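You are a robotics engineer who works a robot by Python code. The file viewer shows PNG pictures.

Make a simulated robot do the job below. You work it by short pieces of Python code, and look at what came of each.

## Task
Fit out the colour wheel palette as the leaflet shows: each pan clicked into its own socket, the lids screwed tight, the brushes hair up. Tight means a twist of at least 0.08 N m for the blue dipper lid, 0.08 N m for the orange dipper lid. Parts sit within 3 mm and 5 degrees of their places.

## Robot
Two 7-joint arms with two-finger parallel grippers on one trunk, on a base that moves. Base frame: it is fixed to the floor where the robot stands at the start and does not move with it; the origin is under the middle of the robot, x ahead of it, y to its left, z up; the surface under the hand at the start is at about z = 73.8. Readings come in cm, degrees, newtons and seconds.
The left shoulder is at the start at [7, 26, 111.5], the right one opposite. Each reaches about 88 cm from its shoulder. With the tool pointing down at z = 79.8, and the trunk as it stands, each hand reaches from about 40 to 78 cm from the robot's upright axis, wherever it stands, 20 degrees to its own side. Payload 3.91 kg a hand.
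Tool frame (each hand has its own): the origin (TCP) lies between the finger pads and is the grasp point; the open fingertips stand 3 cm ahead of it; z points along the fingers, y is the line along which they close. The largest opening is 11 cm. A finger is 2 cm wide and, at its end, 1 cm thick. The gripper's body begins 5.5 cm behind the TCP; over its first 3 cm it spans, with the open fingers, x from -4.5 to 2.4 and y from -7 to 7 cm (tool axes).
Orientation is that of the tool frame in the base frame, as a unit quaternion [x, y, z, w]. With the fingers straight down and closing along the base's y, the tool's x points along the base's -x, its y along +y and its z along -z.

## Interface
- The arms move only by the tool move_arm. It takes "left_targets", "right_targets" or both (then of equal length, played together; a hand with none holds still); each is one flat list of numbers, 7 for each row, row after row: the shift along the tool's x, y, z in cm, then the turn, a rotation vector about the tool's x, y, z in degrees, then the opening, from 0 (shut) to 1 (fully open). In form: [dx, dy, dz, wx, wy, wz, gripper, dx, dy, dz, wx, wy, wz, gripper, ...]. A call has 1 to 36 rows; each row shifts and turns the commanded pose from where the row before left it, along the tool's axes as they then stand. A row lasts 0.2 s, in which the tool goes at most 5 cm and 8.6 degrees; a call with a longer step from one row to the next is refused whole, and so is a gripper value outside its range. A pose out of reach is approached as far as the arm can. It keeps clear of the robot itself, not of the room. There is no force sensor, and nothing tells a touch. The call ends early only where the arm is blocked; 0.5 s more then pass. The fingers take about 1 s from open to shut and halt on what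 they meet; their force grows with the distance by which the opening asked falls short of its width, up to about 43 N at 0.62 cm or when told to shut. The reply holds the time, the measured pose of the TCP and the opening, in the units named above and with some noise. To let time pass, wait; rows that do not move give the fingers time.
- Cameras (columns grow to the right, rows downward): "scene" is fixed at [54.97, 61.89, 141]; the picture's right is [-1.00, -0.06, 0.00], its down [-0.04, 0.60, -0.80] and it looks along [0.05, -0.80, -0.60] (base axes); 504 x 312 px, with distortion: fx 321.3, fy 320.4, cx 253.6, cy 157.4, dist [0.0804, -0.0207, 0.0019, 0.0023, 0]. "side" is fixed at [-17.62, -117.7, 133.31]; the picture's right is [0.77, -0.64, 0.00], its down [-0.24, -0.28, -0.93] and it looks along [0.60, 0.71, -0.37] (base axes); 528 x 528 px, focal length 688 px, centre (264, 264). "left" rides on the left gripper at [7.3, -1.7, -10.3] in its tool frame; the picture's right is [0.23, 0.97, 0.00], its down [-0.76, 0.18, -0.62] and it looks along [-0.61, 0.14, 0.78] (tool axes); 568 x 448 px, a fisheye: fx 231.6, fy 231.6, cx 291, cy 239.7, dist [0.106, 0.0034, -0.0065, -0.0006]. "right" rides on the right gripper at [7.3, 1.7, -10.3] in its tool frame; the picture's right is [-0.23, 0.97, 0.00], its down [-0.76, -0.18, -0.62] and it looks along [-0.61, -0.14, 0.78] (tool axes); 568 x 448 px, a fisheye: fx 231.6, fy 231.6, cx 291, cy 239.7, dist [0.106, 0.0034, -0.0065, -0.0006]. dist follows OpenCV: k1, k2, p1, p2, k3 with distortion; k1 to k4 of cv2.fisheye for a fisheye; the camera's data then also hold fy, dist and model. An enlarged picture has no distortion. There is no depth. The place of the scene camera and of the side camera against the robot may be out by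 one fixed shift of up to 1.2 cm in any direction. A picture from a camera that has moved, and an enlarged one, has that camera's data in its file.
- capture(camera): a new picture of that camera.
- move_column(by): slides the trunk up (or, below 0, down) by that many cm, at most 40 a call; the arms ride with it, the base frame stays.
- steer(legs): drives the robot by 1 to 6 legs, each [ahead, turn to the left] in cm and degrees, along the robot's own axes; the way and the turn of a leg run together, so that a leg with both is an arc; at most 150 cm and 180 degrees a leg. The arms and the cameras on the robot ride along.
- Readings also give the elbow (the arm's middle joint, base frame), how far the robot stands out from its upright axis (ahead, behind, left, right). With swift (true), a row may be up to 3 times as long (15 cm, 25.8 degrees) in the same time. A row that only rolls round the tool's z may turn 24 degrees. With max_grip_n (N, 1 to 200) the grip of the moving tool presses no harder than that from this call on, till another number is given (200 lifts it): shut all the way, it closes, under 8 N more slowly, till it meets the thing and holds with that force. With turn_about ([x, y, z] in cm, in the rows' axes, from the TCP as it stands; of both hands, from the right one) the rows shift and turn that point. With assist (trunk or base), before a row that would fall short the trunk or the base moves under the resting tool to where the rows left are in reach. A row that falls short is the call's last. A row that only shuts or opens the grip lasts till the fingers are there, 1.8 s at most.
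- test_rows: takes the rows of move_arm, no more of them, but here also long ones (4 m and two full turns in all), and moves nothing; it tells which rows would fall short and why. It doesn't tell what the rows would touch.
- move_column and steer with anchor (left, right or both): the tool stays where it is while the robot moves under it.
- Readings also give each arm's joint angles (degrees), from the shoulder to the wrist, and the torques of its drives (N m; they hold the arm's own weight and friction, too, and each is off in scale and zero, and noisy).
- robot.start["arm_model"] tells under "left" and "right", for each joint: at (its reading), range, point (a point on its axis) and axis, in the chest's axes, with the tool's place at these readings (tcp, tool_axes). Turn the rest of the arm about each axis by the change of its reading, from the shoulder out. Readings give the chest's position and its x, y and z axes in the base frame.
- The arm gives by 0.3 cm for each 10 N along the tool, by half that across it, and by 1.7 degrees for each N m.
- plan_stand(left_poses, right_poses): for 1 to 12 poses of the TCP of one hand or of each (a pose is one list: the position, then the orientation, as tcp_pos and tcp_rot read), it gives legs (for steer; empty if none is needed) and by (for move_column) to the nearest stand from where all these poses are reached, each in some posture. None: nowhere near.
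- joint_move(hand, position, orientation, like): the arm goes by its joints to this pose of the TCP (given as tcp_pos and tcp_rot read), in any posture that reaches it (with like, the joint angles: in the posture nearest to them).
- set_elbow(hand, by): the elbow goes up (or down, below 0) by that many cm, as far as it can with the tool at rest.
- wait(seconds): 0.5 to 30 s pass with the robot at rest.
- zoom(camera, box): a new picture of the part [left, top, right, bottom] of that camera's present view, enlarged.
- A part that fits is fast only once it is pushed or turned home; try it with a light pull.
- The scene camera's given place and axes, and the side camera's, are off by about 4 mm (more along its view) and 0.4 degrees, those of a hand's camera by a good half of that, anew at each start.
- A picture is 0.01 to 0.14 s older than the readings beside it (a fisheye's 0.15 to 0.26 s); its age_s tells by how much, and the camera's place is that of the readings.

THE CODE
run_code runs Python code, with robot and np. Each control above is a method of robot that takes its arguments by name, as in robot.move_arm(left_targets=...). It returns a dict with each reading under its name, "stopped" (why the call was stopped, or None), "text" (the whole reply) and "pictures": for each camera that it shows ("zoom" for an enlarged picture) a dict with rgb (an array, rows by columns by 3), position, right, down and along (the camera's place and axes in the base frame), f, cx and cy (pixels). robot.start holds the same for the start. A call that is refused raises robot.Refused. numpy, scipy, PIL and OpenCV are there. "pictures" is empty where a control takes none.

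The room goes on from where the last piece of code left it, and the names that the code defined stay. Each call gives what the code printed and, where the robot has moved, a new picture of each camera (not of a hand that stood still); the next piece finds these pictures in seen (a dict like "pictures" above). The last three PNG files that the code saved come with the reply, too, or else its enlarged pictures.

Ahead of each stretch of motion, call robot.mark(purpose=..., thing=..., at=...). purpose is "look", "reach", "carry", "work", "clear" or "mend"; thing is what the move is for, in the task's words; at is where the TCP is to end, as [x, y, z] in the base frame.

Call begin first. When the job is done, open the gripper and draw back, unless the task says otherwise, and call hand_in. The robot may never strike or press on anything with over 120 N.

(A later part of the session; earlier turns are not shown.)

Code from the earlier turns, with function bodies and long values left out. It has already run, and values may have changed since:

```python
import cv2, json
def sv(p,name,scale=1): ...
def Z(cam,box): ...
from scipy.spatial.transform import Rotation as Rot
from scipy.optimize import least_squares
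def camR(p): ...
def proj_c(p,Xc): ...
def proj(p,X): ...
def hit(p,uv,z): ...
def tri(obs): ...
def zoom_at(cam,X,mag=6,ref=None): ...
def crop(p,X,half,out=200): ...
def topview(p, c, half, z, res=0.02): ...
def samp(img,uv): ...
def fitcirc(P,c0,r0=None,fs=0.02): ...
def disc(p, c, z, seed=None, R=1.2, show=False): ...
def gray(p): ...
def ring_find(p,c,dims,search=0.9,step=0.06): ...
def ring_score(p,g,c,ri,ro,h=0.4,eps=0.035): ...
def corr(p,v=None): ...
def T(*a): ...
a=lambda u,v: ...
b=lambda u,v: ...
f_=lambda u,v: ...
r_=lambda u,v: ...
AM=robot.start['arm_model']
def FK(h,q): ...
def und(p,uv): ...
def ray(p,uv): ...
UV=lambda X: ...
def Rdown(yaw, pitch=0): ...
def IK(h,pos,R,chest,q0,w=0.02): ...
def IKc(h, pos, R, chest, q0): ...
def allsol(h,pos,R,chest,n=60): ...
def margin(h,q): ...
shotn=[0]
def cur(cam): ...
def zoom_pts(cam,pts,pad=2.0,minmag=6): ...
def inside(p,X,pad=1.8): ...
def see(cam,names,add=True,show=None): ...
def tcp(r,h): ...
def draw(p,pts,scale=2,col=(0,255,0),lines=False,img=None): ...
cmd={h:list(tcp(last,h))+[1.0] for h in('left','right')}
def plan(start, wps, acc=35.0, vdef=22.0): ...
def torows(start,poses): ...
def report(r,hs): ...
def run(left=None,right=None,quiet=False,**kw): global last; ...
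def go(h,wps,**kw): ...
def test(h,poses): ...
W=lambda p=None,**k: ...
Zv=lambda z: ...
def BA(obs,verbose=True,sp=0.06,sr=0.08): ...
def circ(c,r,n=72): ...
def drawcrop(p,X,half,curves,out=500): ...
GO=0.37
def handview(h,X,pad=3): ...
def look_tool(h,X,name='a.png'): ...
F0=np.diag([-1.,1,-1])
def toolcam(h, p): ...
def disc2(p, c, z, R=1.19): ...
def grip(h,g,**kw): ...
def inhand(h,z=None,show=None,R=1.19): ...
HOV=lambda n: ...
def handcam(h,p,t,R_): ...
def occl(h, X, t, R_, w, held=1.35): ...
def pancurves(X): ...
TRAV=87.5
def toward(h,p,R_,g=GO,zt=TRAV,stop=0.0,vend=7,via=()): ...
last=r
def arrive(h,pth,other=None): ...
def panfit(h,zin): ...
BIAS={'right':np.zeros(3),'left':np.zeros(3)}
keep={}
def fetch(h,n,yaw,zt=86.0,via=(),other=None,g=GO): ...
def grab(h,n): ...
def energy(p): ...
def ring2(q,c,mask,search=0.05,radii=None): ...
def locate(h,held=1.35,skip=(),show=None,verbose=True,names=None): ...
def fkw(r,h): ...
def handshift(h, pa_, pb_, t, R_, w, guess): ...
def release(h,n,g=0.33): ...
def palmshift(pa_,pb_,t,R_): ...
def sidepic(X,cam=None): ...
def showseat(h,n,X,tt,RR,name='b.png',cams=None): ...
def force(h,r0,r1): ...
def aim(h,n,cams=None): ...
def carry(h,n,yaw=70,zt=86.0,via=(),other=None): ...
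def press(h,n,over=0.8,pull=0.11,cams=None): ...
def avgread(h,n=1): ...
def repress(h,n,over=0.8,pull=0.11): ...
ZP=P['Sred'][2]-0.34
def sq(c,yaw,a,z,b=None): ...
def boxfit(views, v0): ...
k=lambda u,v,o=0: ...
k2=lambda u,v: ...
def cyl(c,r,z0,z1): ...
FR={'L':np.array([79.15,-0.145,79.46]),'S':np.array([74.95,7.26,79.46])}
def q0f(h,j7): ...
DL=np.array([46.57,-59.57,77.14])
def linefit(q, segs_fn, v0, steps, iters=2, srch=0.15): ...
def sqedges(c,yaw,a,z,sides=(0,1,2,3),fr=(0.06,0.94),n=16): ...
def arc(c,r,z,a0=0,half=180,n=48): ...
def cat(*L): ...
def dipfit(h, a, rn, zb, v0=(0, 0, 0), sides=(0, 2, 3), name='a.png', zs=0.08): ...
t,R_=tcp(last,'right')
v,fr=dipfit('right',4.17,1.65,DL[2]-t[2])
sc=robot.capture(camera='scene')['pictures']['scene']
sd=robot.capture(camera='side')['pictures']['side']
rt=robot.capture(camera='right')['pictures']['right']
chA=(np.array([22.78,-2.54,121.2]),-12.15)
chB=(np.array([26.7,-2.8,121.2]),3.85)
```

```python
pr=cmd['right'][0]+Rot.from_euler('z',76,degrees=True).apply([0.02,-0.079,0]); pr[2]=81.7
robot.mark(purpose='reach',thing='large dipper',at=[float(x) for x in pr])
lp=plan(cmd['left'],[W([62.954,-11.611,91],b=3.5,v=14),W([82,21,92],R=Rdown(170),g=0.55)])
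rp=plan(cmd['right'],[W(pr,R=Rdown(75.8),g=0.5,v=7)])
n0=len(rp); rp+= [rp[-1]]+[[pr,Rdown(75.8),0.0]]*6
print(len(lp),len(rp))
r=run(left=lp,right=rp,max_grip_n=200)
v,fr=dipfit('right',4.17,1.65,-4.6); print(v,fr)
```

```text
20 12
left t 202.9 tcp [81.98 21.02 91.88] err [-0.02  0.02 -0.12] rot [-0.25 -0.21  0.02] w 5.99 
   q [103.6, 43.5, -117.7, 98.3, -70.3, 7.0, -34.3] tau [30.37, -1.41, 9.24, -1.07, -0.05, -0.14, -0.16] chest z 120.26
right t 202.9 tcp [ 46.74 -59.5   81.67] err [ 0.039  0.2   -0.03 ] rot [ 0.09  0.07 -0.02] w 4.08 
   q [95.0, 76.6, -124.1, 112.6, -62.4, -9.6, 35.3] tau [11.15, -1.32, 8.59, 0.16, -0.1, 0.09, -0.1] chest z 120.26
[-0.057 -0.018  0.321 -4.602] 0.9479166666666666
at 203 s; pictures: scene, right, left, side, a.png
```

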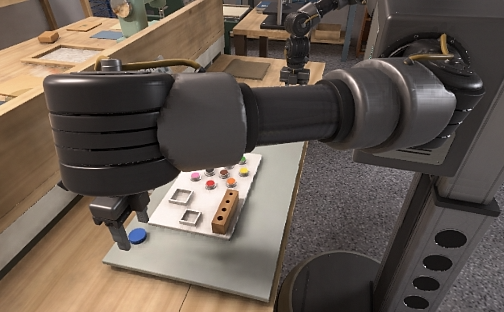

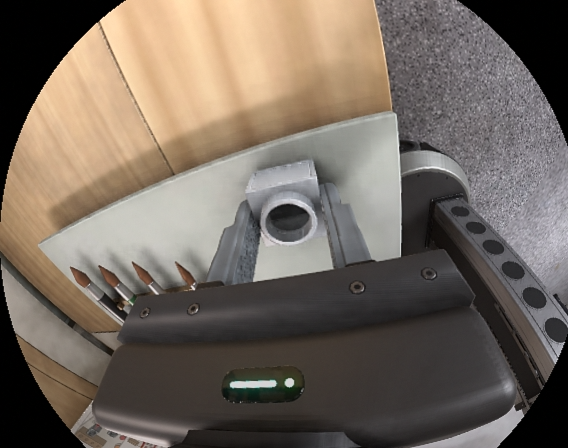

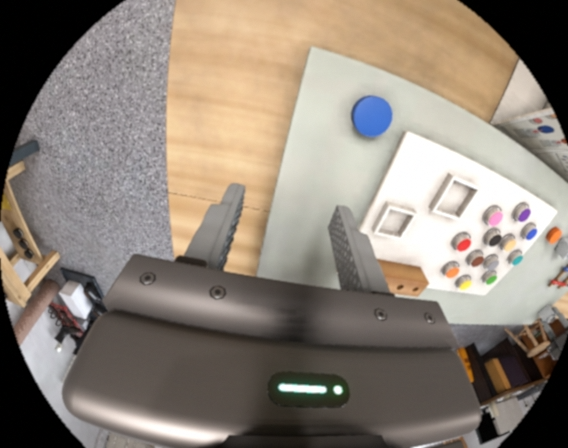

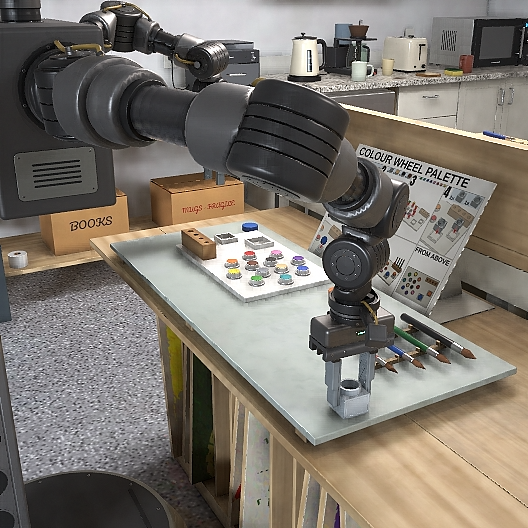

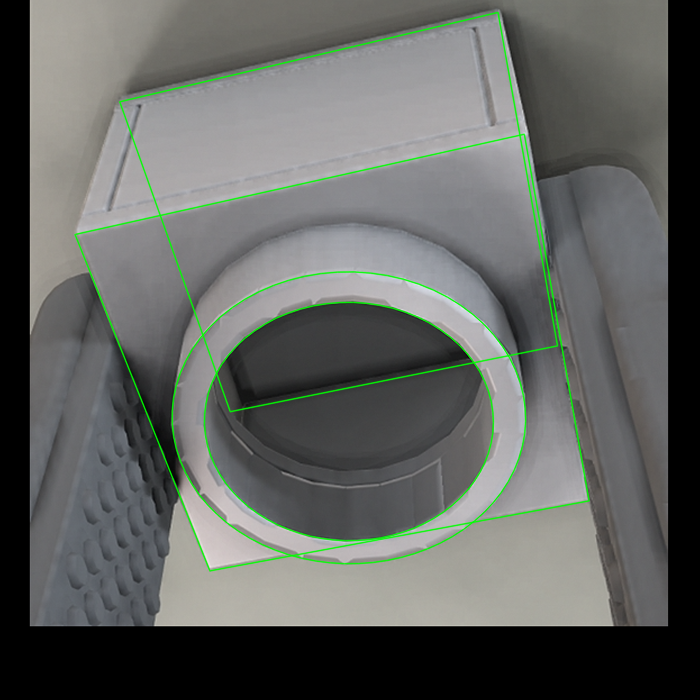

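```python
tl,Rl=tcp(last,'left')
tL,RL,res=locate('left',held=0)
print(tL-tl)
pb=zoom_pts('left',np.array([86.9,12.8,78.0]),pad=3.2); qb=handcam('left',pb,tL,RL); keep['l1','lidB']=qb
c,rr,med,fr,col=disc(qb,[86.9,12.8],78.3,R=2.1,seed=1); print(c,rr,med,fr,col)
sv(pb,'a.png')
ps=corr(zoom_pts('side',np.array([86.9,12.8,78.0]),pad=3.2)); keep['s1','lidB']=ps; sv(ps,'b.png')
pf=zoom_pts('left',np.array([FR['L'],FR['S']]),pad=3.5); qf=handcam('left',pf,tL,RL); keep['l1','fr']=qf
sv(drawcrop(qf,(FR['L']+FR['S'])/2,8,[sq(FR['L'],-10.8,4.33,79.46),sq(FR['S'],-10.8,3.53,79.46),sq(FR['L'],-10.8,5.05,79.46),sq(FR['S'],-10.8,4.27,79.46)],900),'c.png')
```

```text
locate [-0.084 -0.066 -0.075  0.147  0.115 -0.098] {'blue': 1.2, 'teal': 0.8, 'yellow': 0.5, 'orange': 0.5, 'red': 2.2, 'pink': 2.1, 'purple': 0.4, 'tan': 2.0, 'black': 2.2}
[-0.084 -0.066 -0.075]
[86.802 12.839 78.3  ] 2.023876513136744 0.009443196211639027 0.8416666666666667 [ 54.88   90.326 161.121]
at 203 s; pictures: a.png, b.png, c.png
```

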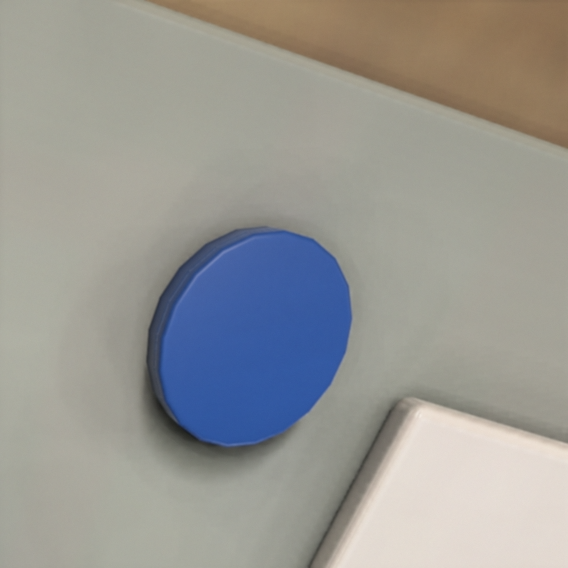

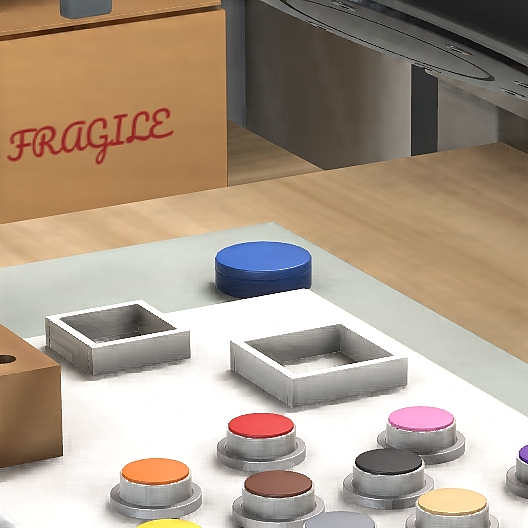

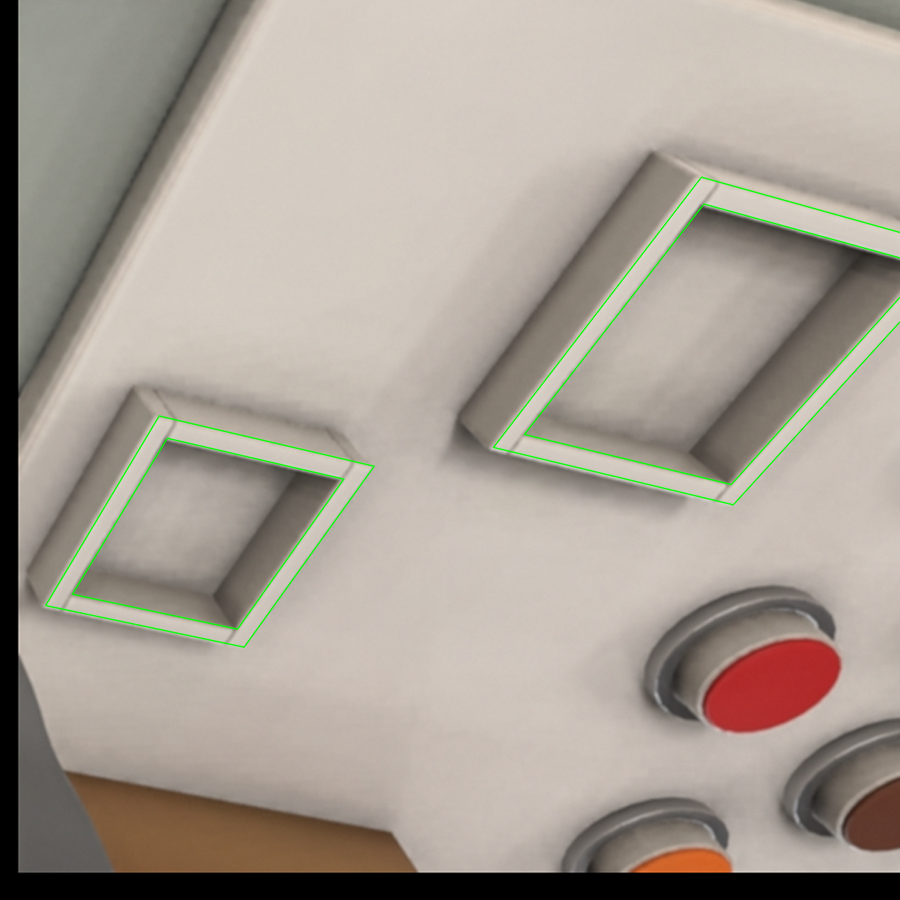

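```python
robot.mark(purpose='carry',thing='large dipper',at=[79.15,-0.15,82.9])
r=go('right',[W(cmd['right'][0]+Zv(7.5),v=14)],quiet=True)
r0=last
b0=np.array(last['robot x, y, heading']); c0=np.array(last['chest position']); A0=np.array(last['chest axes']).T
last=robot.steer(legs=[[4,16]]); shotn[0]+=1
print(last['text'])
c1=np.array(last['chest position']); A1=np.array(last['chest axes']).T
for h in ('left','right'):
    t,R_=tcp(last,h); print(h,t,np.degrees(Rot.from_matrix(R_@F0.T).as_rotvec()),'pred',c1+A1@A0.T@(cmd[h][0]-c0))
```

```text
time_s: 206.3
left_tcp_pos: [77.31, 35.86, 91.68]
left_tcp_rot: [0.999, 0.051, 0.002, 0.0]
left_grip_width: 5.99
left_joint angles: [103.6, 43.5, -117.6, 98.3, -70.4, 7.0, -34.2]
left_joint torques: [29.78, -1.61, 9.31, -0.82, 0.04, -0.16, -0.07]
left_elbow: [59.41, 49.6, 125.95]
right_tcp_pos: [65.28, -51.13, 89.34]
right_tcp_rot: [0.717, -0.698, -0.001, -0.001]
right_grip_width: 4.08
right_joint angles: [104.5, 80.4, -117.1, 119.0, -77.7, -3.9, 39.7]
right_joint torques: [9.95, -3.84, 9.29, 0.57, -0.02, 0.08, -0.08]
right_elbow: [46.95, -64.43, 121.37]
trunk travel left (down, up): [-71.3, 22.7]
robot x, y, heading: [26.47, -2.77, 3.8]
stands out: [62.9, 28.4, 58.1, 70.2]
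chest position: [26.68, -2.68, 120.38]
chest axes: [[0.9979, 0.064, 0.0002], [-0.064, 0.9979, 0.0005], [-0.0001, -0.0005, 1.0]]
left [77.31 35.86 91.68] [   0.349   -0.    -174.155] pred [77.404 35.999 92.155]
right [ 65.28 -51.13  89.34] [ 0.128 -0.128 91.539] pred [ 65.454 -51.266  89.318]
at 206 s; pictures: scene, right, left, side
```

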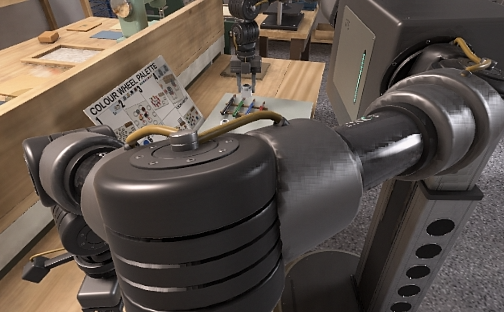

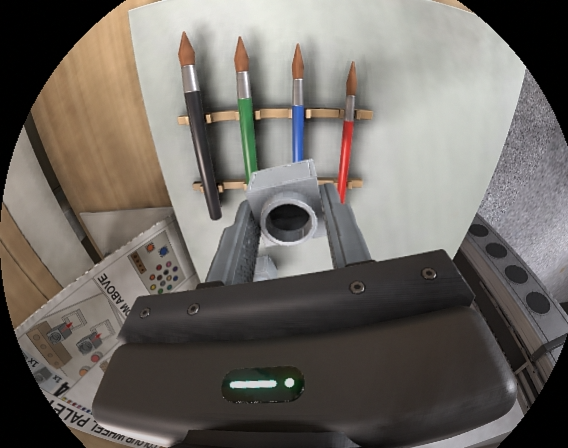

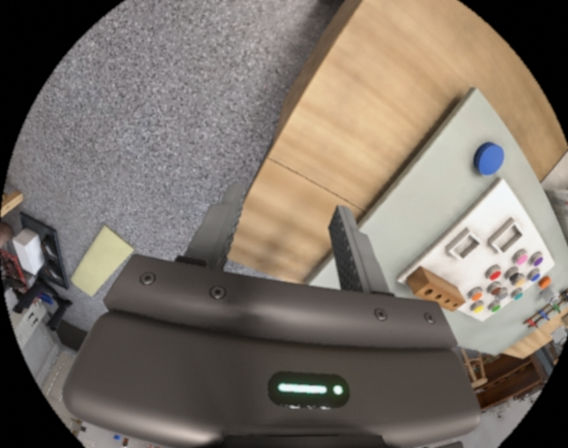

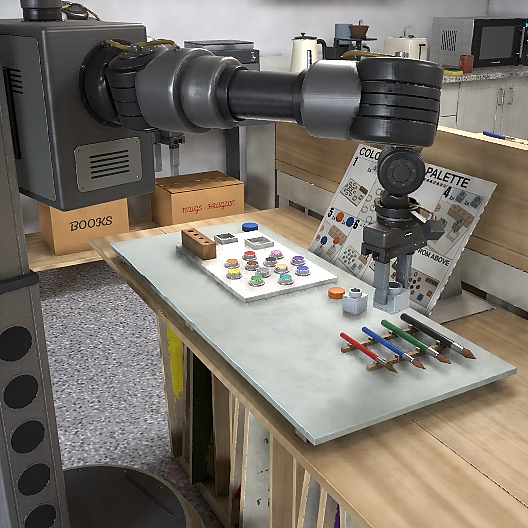

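```python
rs=[robot.capture(camera='side') for i in range(8)]
print([k for k in rs[0] if k!='text'])
def avg(h,n=8):
    rs=[robot.capture(camera='side') for i in range(n)]
    if h+'_tcp_pos' not in rs[0]: return tcp(last,h)
    return np.mean([r[h+'_tcp_pos'] for r in rs],0),Rot.from_quat([r[h+'_tcp_rot'] for r in rs]).mean().as_matrix(),np.std([r[h+'_tcp_pos'] for r in rs],0)
print(avg('right')); print(avg('left'))
ps=[robot.capture(camera='right')['pictures']['right'] for i in range(4)]
print([p['position'] for p in ps])
```

```text
['stopped', 'taken', 'pictures']
(array([ 65.28, -51.13,  89.34]), array([[ 0.027, -1.   , -0.   ],
       [-1.   , -0.027,  0.003],
       [-0.003, -0.   , -1.   ]]))
(array([77.31, 35.86, 91.68]), array([[ 0.995,  0.102,  0.004],
       [ 0.102, -0.995,  0.   ],
       [ 0.004,  0.   , -1.   ]]))
[array([ 63.71, -58.31,  99.5 ]), array([ 63.71, -58.31,  99.5 ]), array([ 63.71, -58.31,  99.5 ]), array([ 63.71, -58.31,  99.5 ])]
at 206 s; pictures: none, as the robot has not moved
```

```python
cmd['right']=[np.array([65.36,-51.27,89.2]),Rdown(91.62),0.0]
cmd['left']=[np.array([77.33,35.9,92.0]),Rdown(185.82),0.55]
tr,Rr_=tcp(last,'right'); tr=np.array([65.3,-51.14,89.25]); Rr_=Rdown(91.6)
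def Zh(h,box,t,R_):
    p=Z(h,box); p['cam']=h; p['shot']=(h,shotn[0]); return handcam(h,p,t,R_)
keep['b1','KG']=Zh('right',[140,20,330,230],tr,Rr_); keep['b1','BR']=Zh('right',[230,30,420,220],tr,Rr_)
keep['b1','all']=Zh('right',[160,15,390,235],tr,Rr_)
sv(keep['b1','all'],'a.png',1.6)
ps=corr(zoom_pts('side',np.array([[58.3,-59,78.2],[61,-44,78.2],[71,-64.4,78.4],[74.3,-46.8,78.4]]),pad=2)); keep['s2','br']=ps; sv(ps,'b.png',1.6)
ps=corr(zoom_pts('side',np.array([[74.3,-30.4,78]]),pad=3)); keep['s2','lidO']=ps; sv(ps,'c.png',1.2)
print(test('right',[[np.array([74,-12,89.2]),Rdown(82),0],[FR['L']+Zv(9),Rdown(79.2),0],[FR['L']+Zv(3.4),Rdown(79.2),0]]))
print(test('right',[[np.array([74,-12,89.2]),Rdown(82),0],[FR['S']+Zv(9),Rdown(79.2),0],[FR['S']+Zv(3.4),Rdown(79.2),0]]))
```

```text
every row is in reach
every row is in reach
at 206 s; pictures: scene, side, a.png, b.png, c.png
```

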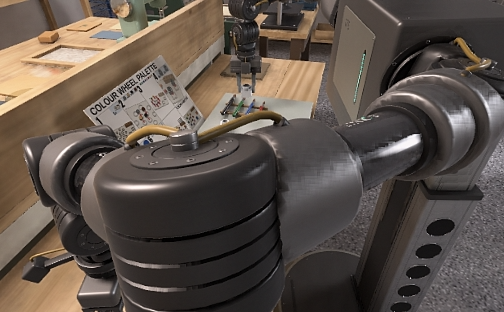

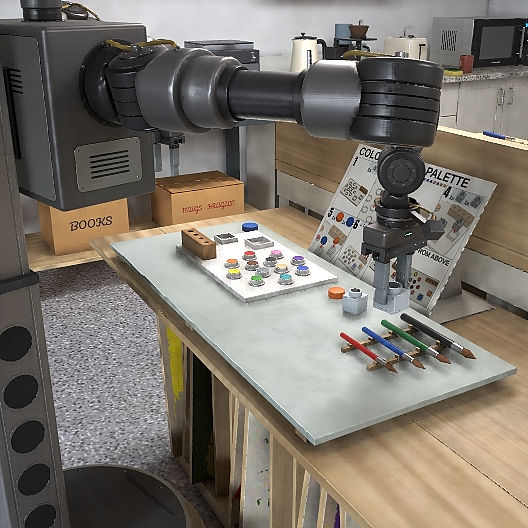

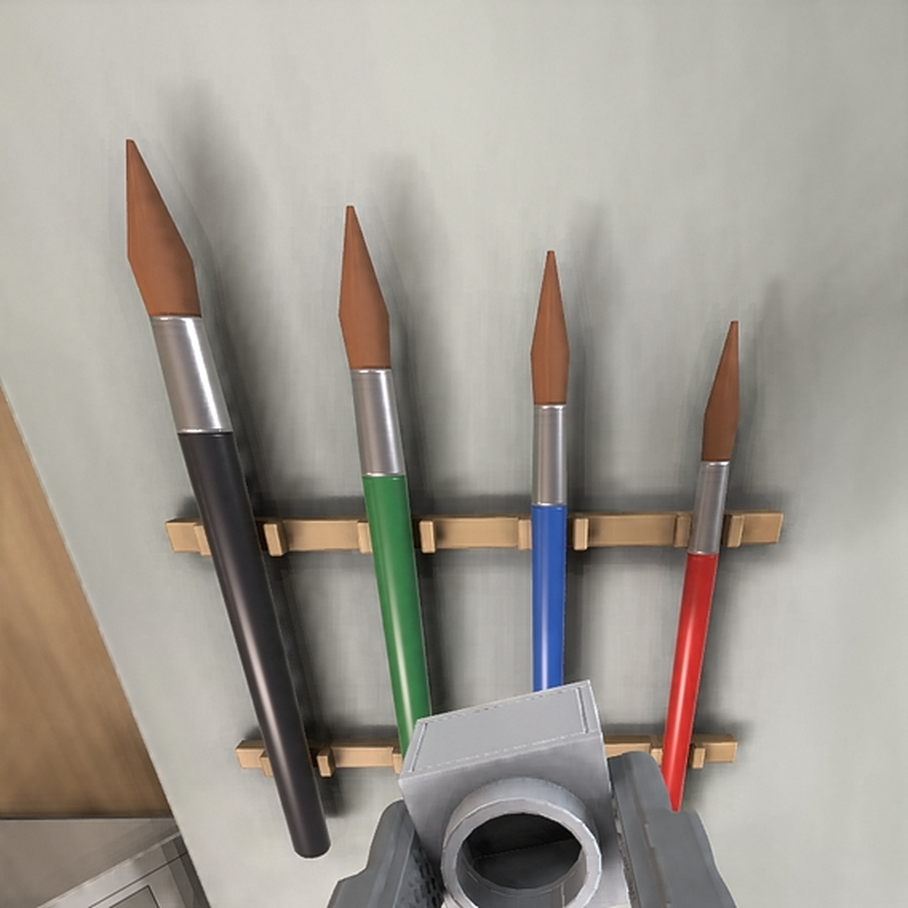

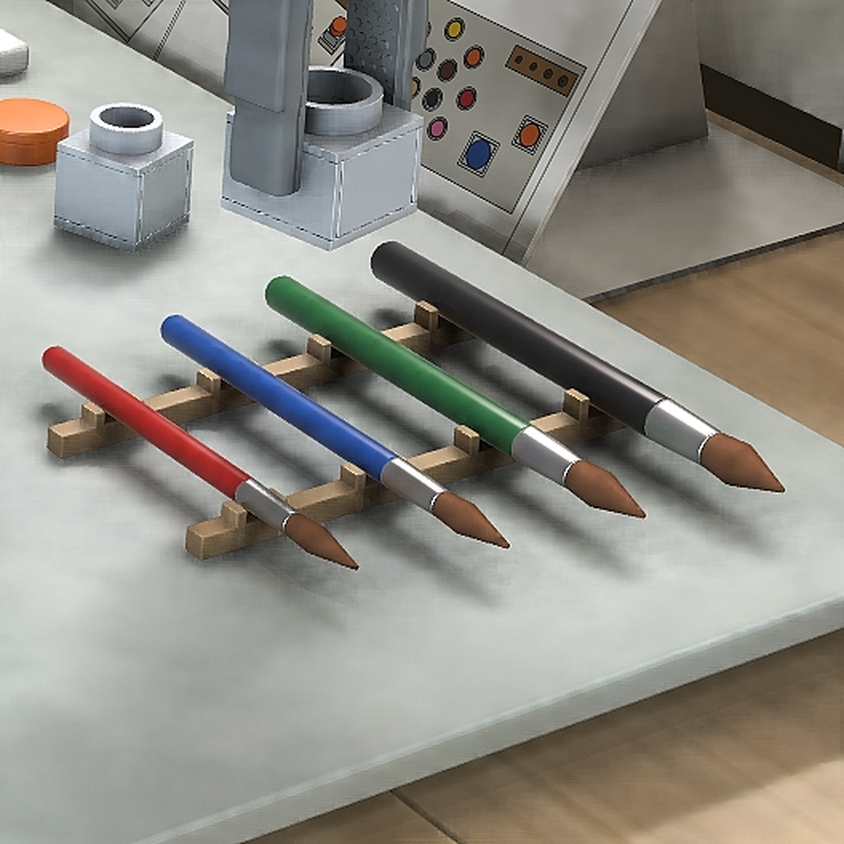

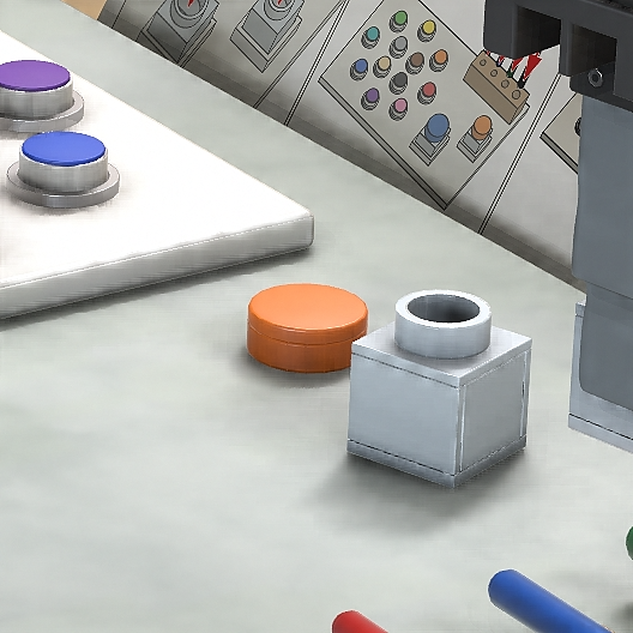

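```python
tgt=np.array([FR['L'][0],FR['L'][1],79.46+0.7+4.6])+Rot.from_euler('z',79.2,degrees=True).apply([0.057,0.018,0])-BIAS['right']
pth=plan(cmd['right'],[W([tgt[0],tgt[1],89.4],R=Rdown(79.2),b=4.0),W(tgt+Zv(0.7),v=8),W(tgt,v=2)])
r=arrive('right',pth)
t,R_,res=locate('right',held=3.0)
print(t,t-cmd['right'][0],np.degrees(Rot.from_matrix(R_@cmd['right'][1].T).as_rotvec()))
v,fr=dipfit('right',4.17,1.65,-4.6); print(v,fr)
p=zoom_pts('right',FR['L']+Zv(1),pad=4.2); q=handcam('right',p,t,R_)
sv(drawcrop(q,FR['L']+Zv(1),4.2,[sq(FR['L'],-10.8,4.33,79.46),sq(FR['L'],-10.8,5.05,79.46)],900),'b.png')
ps=sidepic(FR['L']+Zv(1.5)); sv(ps,'c.png',1.5)
```

```text
right t 210.6 tcp [79.08 -0.12 84.99] err [-0.113  0.096  0.23 ] rot [ 0.19  0.31 -0.07] w 4.08 
   q [90.7, -2.5, -111.9, 77.9, -68.4, 5.4, 95.6] tau [22.09, -0.82, 8.42, -1.25, -0.06, 0.27, -0.12] chest z 120.39
locate [ 0.013  0.136 -0.097  0.017 -0.019  0.083] {'orange': 0.5, 'red': 1.1, 'pink': 1.4}
[79.093  0.016 84.893] [-0.1    0.232  0.133] [0.209 0.289 0.01 ]
[-0.06  -0.017 -0.156 -4.596] 0.9375
at 211 s; pictures: scene, right, side, a.png, b.png, c.png
```

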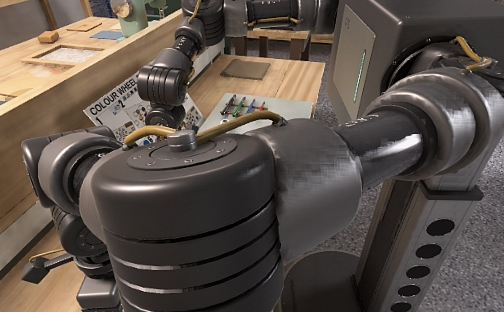

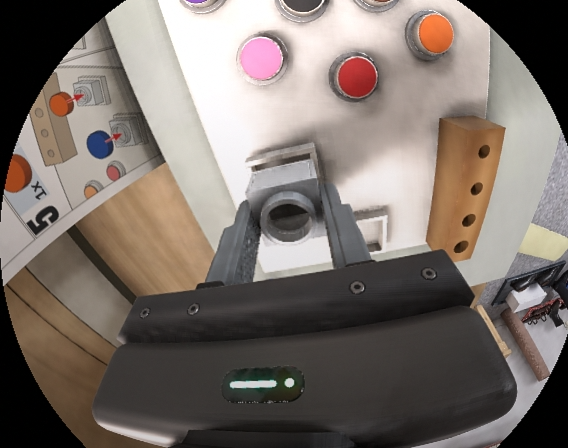

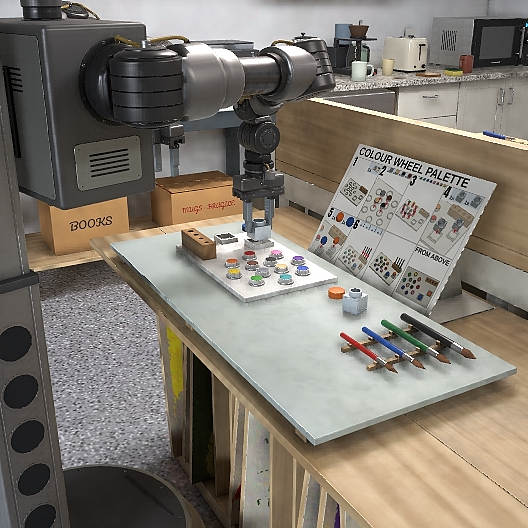

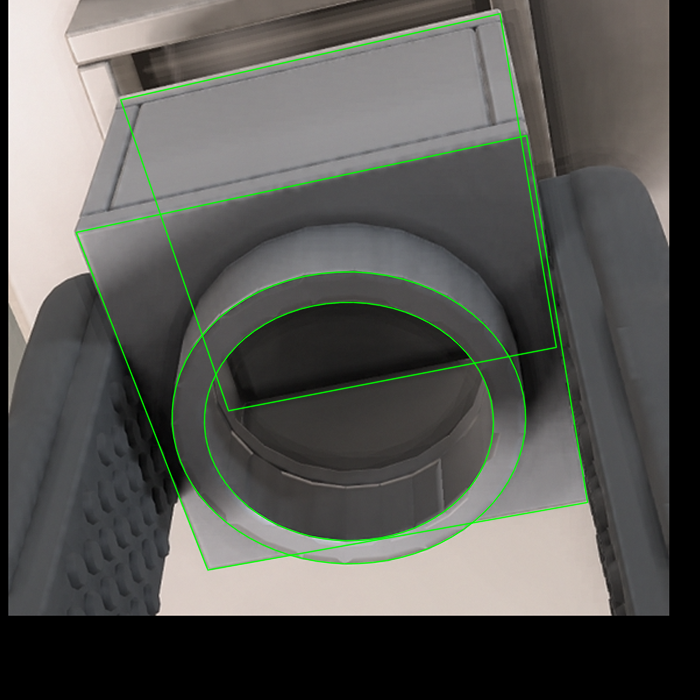

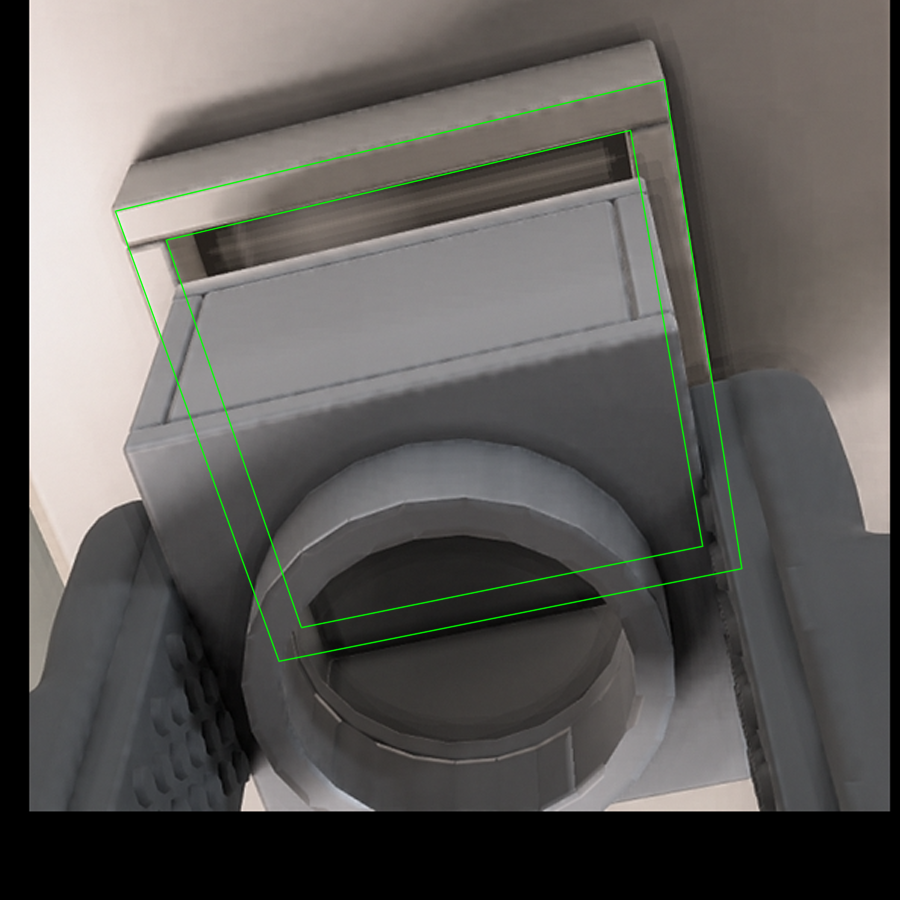

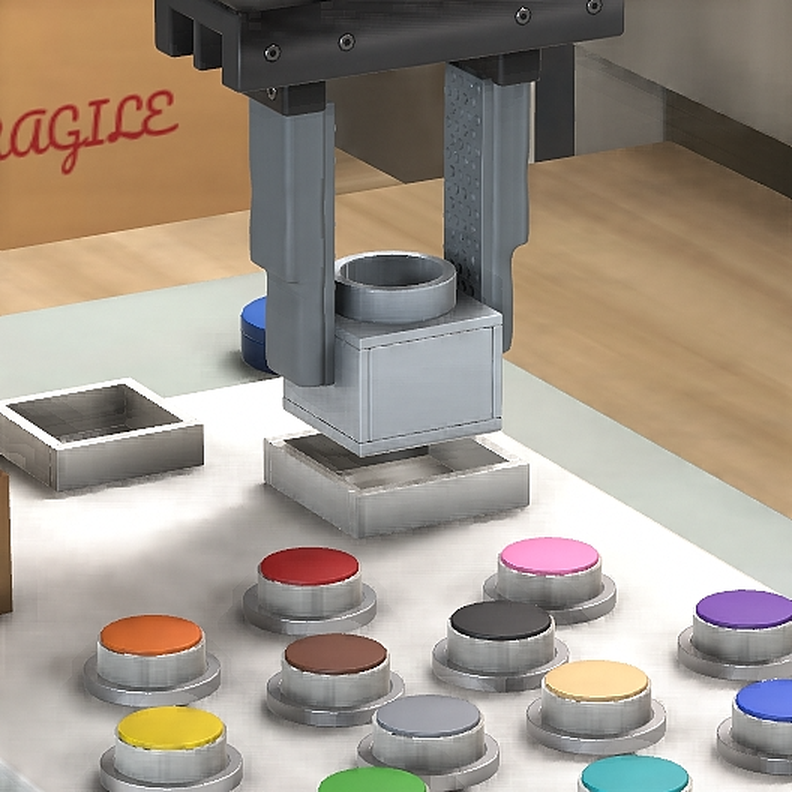

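```python
def dipworld(t,R_,v,a):
    M=R_@F0.T
    return (lambda X:t+np.atleast_2d(X)@M.T)
Wf=dipworld(t,R_,v,4.17)
cb=Wf([v[0],v[1],v[3]])[0]; print('bottom centre',cb,'err',cb-FR['L'])
sv(drawcrop(ps,FR['L']+Zv(1.5),4,[Wf(sq(v,0,4.17,v[3])),Wf(sq(v,0,4.17,v[3]+3.1)),sq(FR['L'],-10.8,4.33,79.46),sq(FR['L'],-10.8,5.05,79.46)],1000),'a.png')
HO={'red':np.array([65.18,1.17,81.95]),'blue':np.array([65.73,4.02,81.95]),'green':np.array([66.27,6.87,81.95]),'black':np.array([66.82,9.72,81.95])}
HR={'red':.485,'blue':.535,'green':.635,'black':.733}
p=zoom_pts('right',np.array(list(HO.values())),pad=2); keep['r3','holes']=handcam('right',p,t,R_)
sv(drawcrop(keep['r3','holes'],np.mean(list(HO.values()),0),6,[circ(HO[k],HR[k]) for k in HO],900),'b.png')
p=corr(zoom_pts('side',np.array(list(HO.values())),pad=1)); keep['s3','holes']=p
sv(drawcrop(p,np.mean(list(HO.values()),0),6,[circ(HO[k],HR[k]) for k in HO],900),'c.png')
```

```text
bottom centre [79.075 -0.029 80.297] err [-0.075  0.116  0.837]
at 211 s; pictures: a.png, b.png, c.png
```

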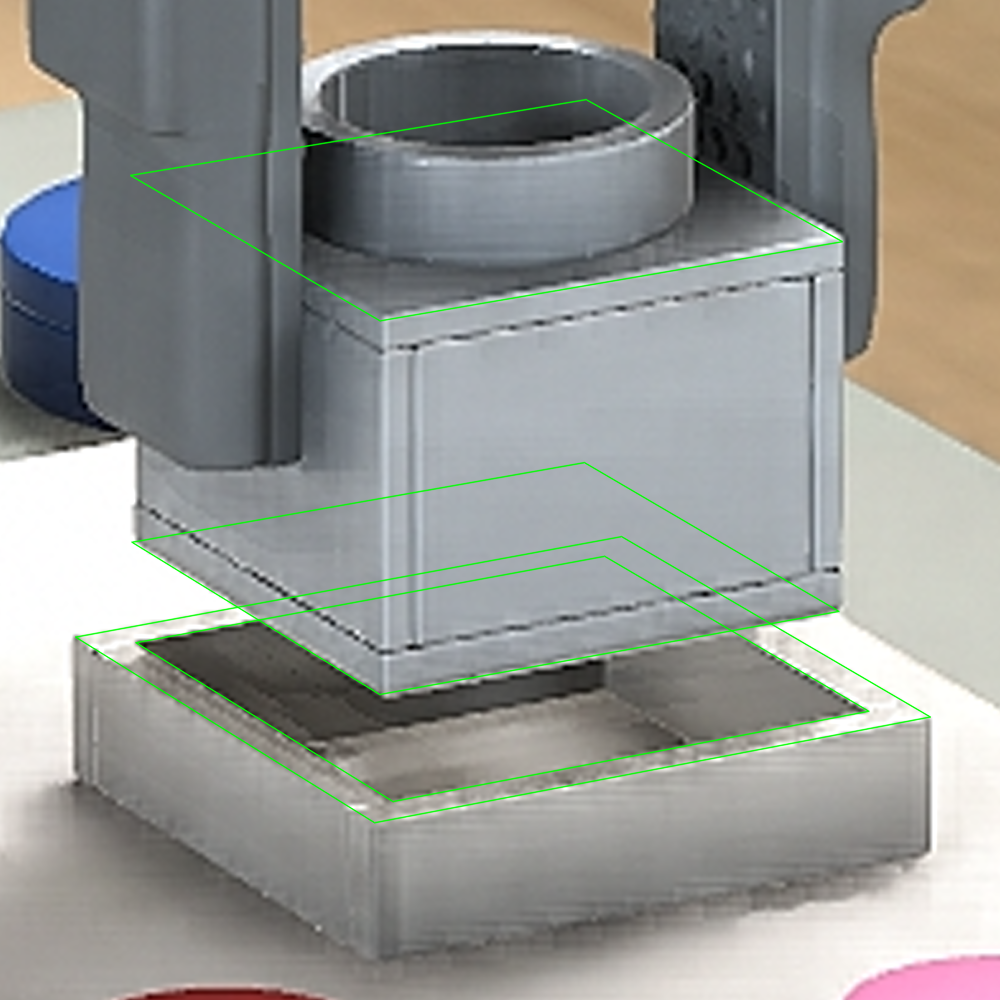

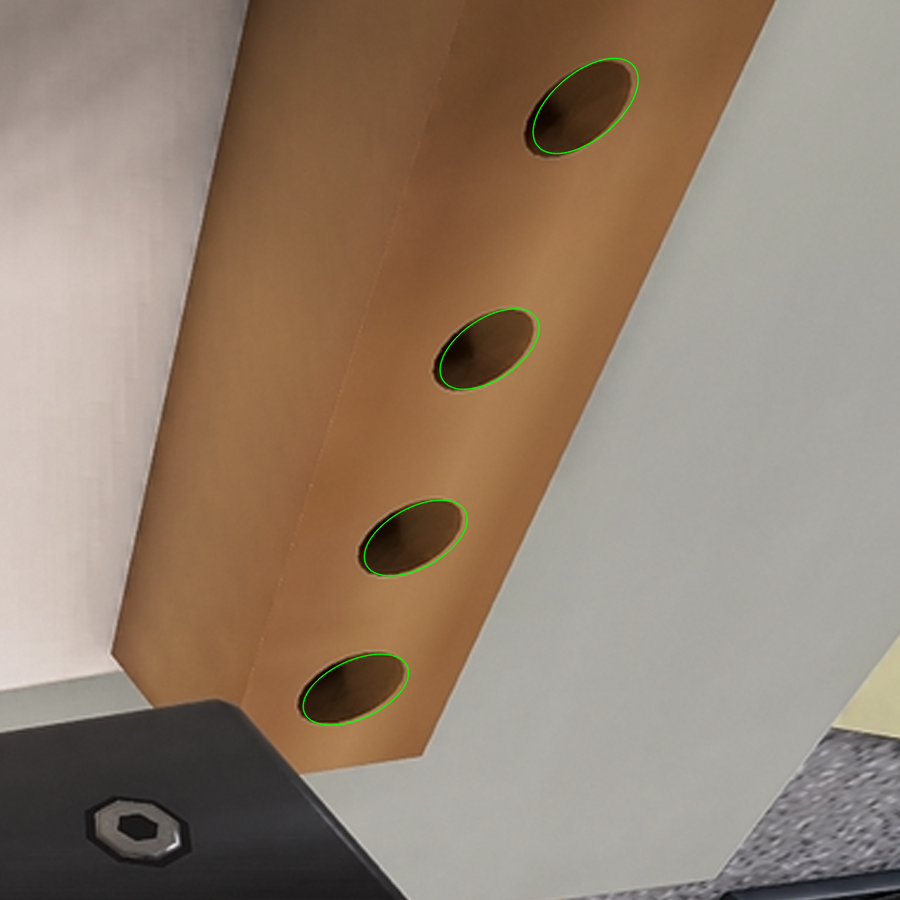

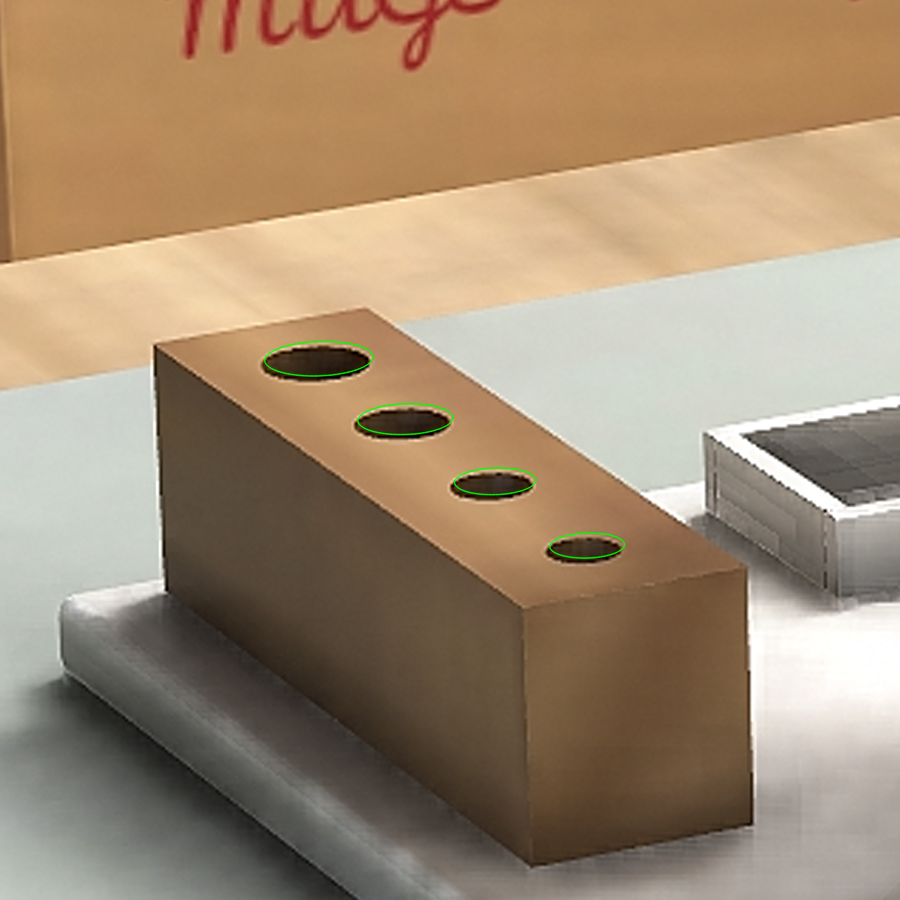

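```python
r0=last; pa=ps
p0=cmd['right'][0].copy(); c=np.array([0.07,-0.11,0])
robot.mark(purpose='carry',thing='large dipper',at=[float(x) for x in p0+c-Zv(2.15)])
pth=plan(cmd['right'],[W(p0+c-Zv(0.35),v=1.5,b=0.2),W(p0+c-Zv(2.2),v=2.0)])
r=run(right=pth+[pth[-1]]*2)
print('force',force('right',r0,r))
t,R_,res=locate('right',held=3.0); print(t,t-cmd['right'][0])
v,fr=dipfit('right',4.17,1.65,-4.6,zs=0.3); print(v,fr)
Wf=dipworld(t,R_,v,4.17); print(Wf([v[0],v[1],v[3]])[0]-FR['L'])
ps=sidepic(FR['L']+Zv(1.5))
sv(drawcrop(ps,FR['L']+Zv(1.0),4,[sq(FR['L'],-10.8,4.17,ZP+3.1),sq(FR['L'],-10.8,5.05,79.46)],1000),'b.png')
```

```text
right t 212.5 tcp [79.36 -0.16 82.93] err [0.097 0.166 0.37 ] rot [0.02 0.16 0.09] w 4.08 
   q [89.7, -3.4, -114.7, 76.2, -65.9, 5.6, 95.2] tau [21.13, -0.08, 7.04, -1.01, -0.19, -0.02, 0.03] chest z 120.16
force [ 0.311 -1.454 -2.782]
locate [-0.167  0.087 -0.049  0.01  -0.013  0.013] {'orange': 0.3, 'red': 0.8, 'pink': 0.4}
[79.193 -0.073 82.881] [-0.07   0.253  0.321]
[-0.062 -0.016 -0.377 -4.601] 0.9375
[ 0.035  0.011 -1.18 ]
at 213 s; pictures: scene, right, side, a.png, b.png
```

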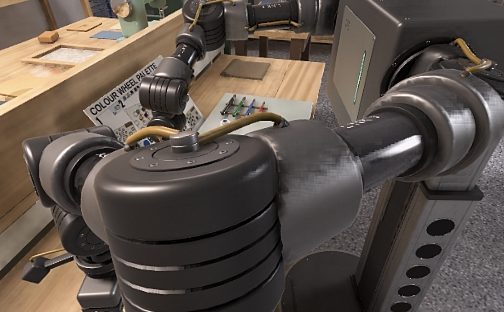

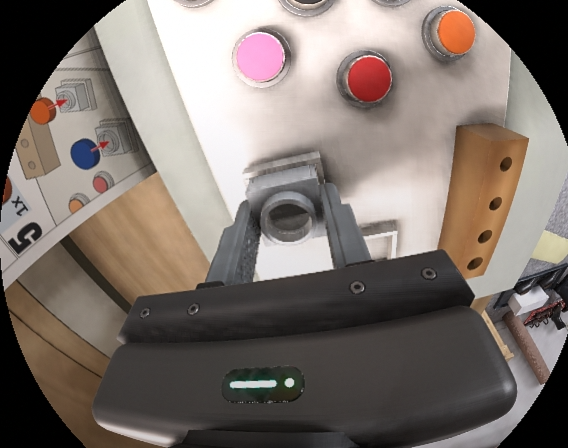

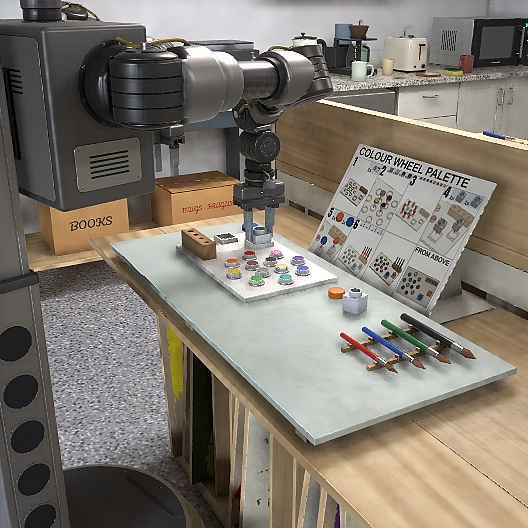

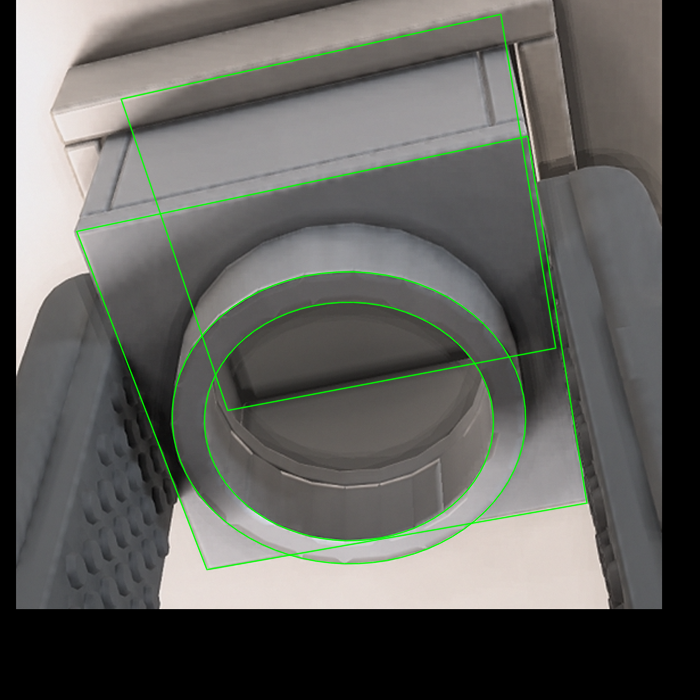

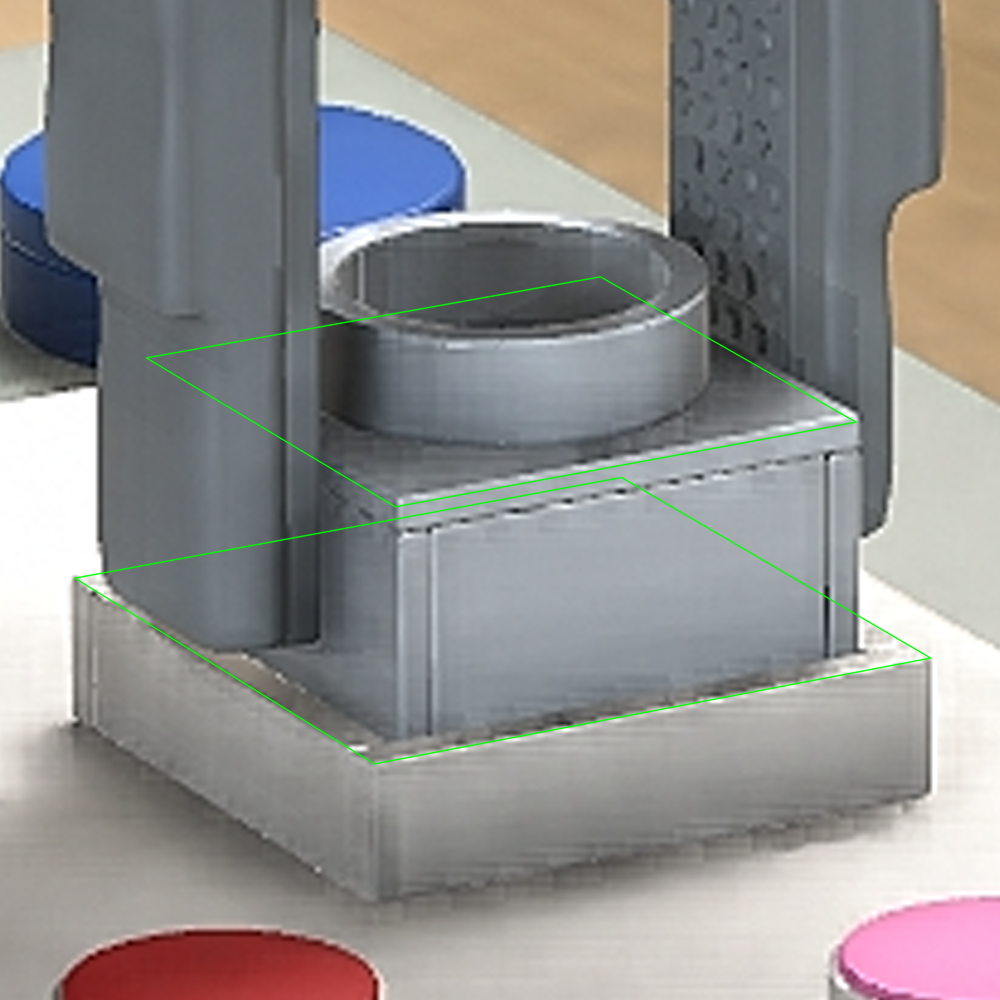

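```python
keep['r4','holes']=handcam('right',zoom_pts('right',np.array(list(HO.values())),pad=2),t,R_)
DLp=Wf([v[0],v[1],v[3]])[0]
BIAS['right']=np.array([-0.08,0.2,0.12])
robot.mark(purpose='clear',thing='large dipper',at=[79.2,-0.3,88.5])
grip('right',0.5,quiet=True)
tg=np.array([72.01,-37.11,77.12+4.6])-BIAS['right']
robot.mark(purpose='reach',thing='small dipper',at=[float(x) for x in tg])
pth=toward('right',tg,Rdown(98.7),g=0.48,zt=89.0,vend=8)
r=run(right=pth+[pth[-1]]*1)
v,fr=dipfit('right',3.39,1.25,-4.6,zs=0.2); print(v,fr)
```

```text
right t 216.8 tcp [ 72.   -37.18  81.7 ] err [-0.09  0.13  0.1 ] rot [-0.1   0.24 -0.1 ] w 5.29 
   q [92.6, 52.3, -122.9, 112.5, -60.9, -9.8, 52.3] tau [16.8, -0.13, 7.97, 0.44, -0.16, 0.03, -0.07] chest z 120.76
[-0.017 -0.053 -1.042 -4.908] 1.0
at 217 s; pictures: scene, right, side, a.png
```

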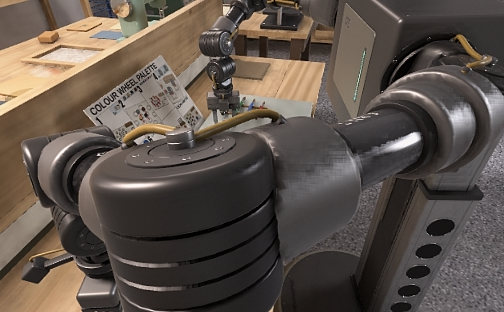

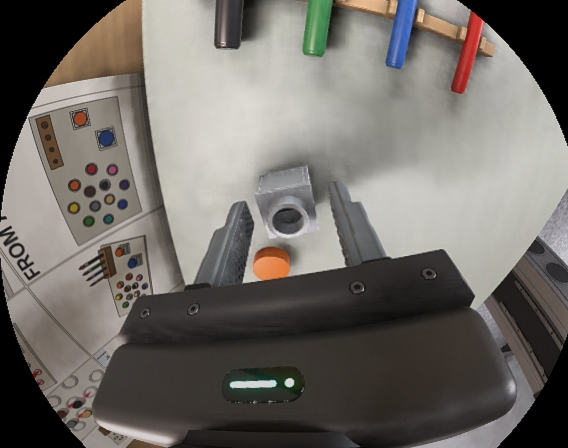

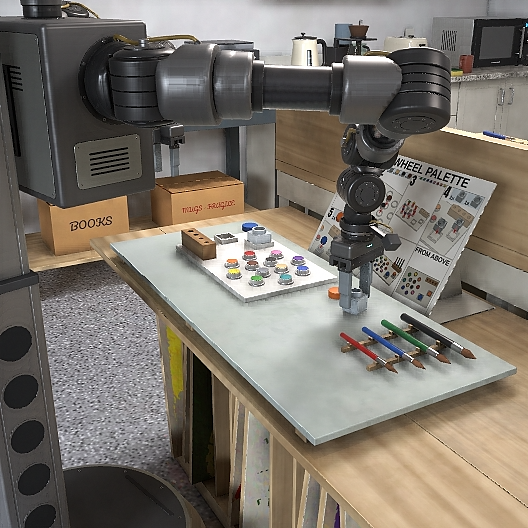

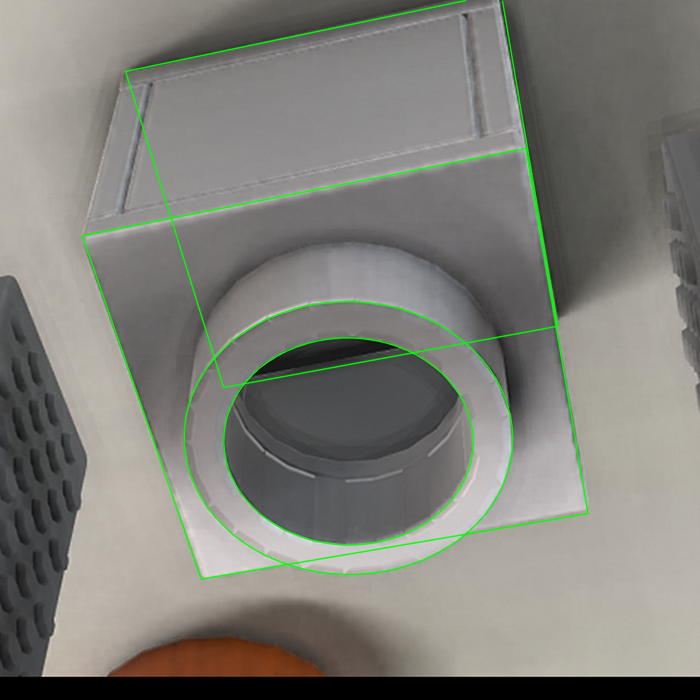

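```python
ps=keep['s2','lidO']
DS=np.array([72.01,-37.11,77.12])
sv(drawcrop(ps,DS+Zv(2),3.2,[sq(DS,8.68,3.39,DS[2]),sq(DS,8.68,3.39,DS[2]+3.1),circ(DS+Zv(4),1.25)],900),'b.png')
v,fr=dipfit('right',3.39,1.25,-4.6,zs=0.2); print(v,fr)
t,R_=tcp(last,'right')
keep['r5','lidO']=handcam('right',zoom_pts('right',np.array([74.3,-30.4,78]),pad=2.6),t,R_)
keep['r5','ends']=Zh('right',[200,0,500,110],t,R_)
sv(keep['r5','lidO'],'c.png')
```

```text
[-0.016 -0.053 -1.033 -4.911] 1.0
at 217 s; pictures: b.png, a.png, c.png
```

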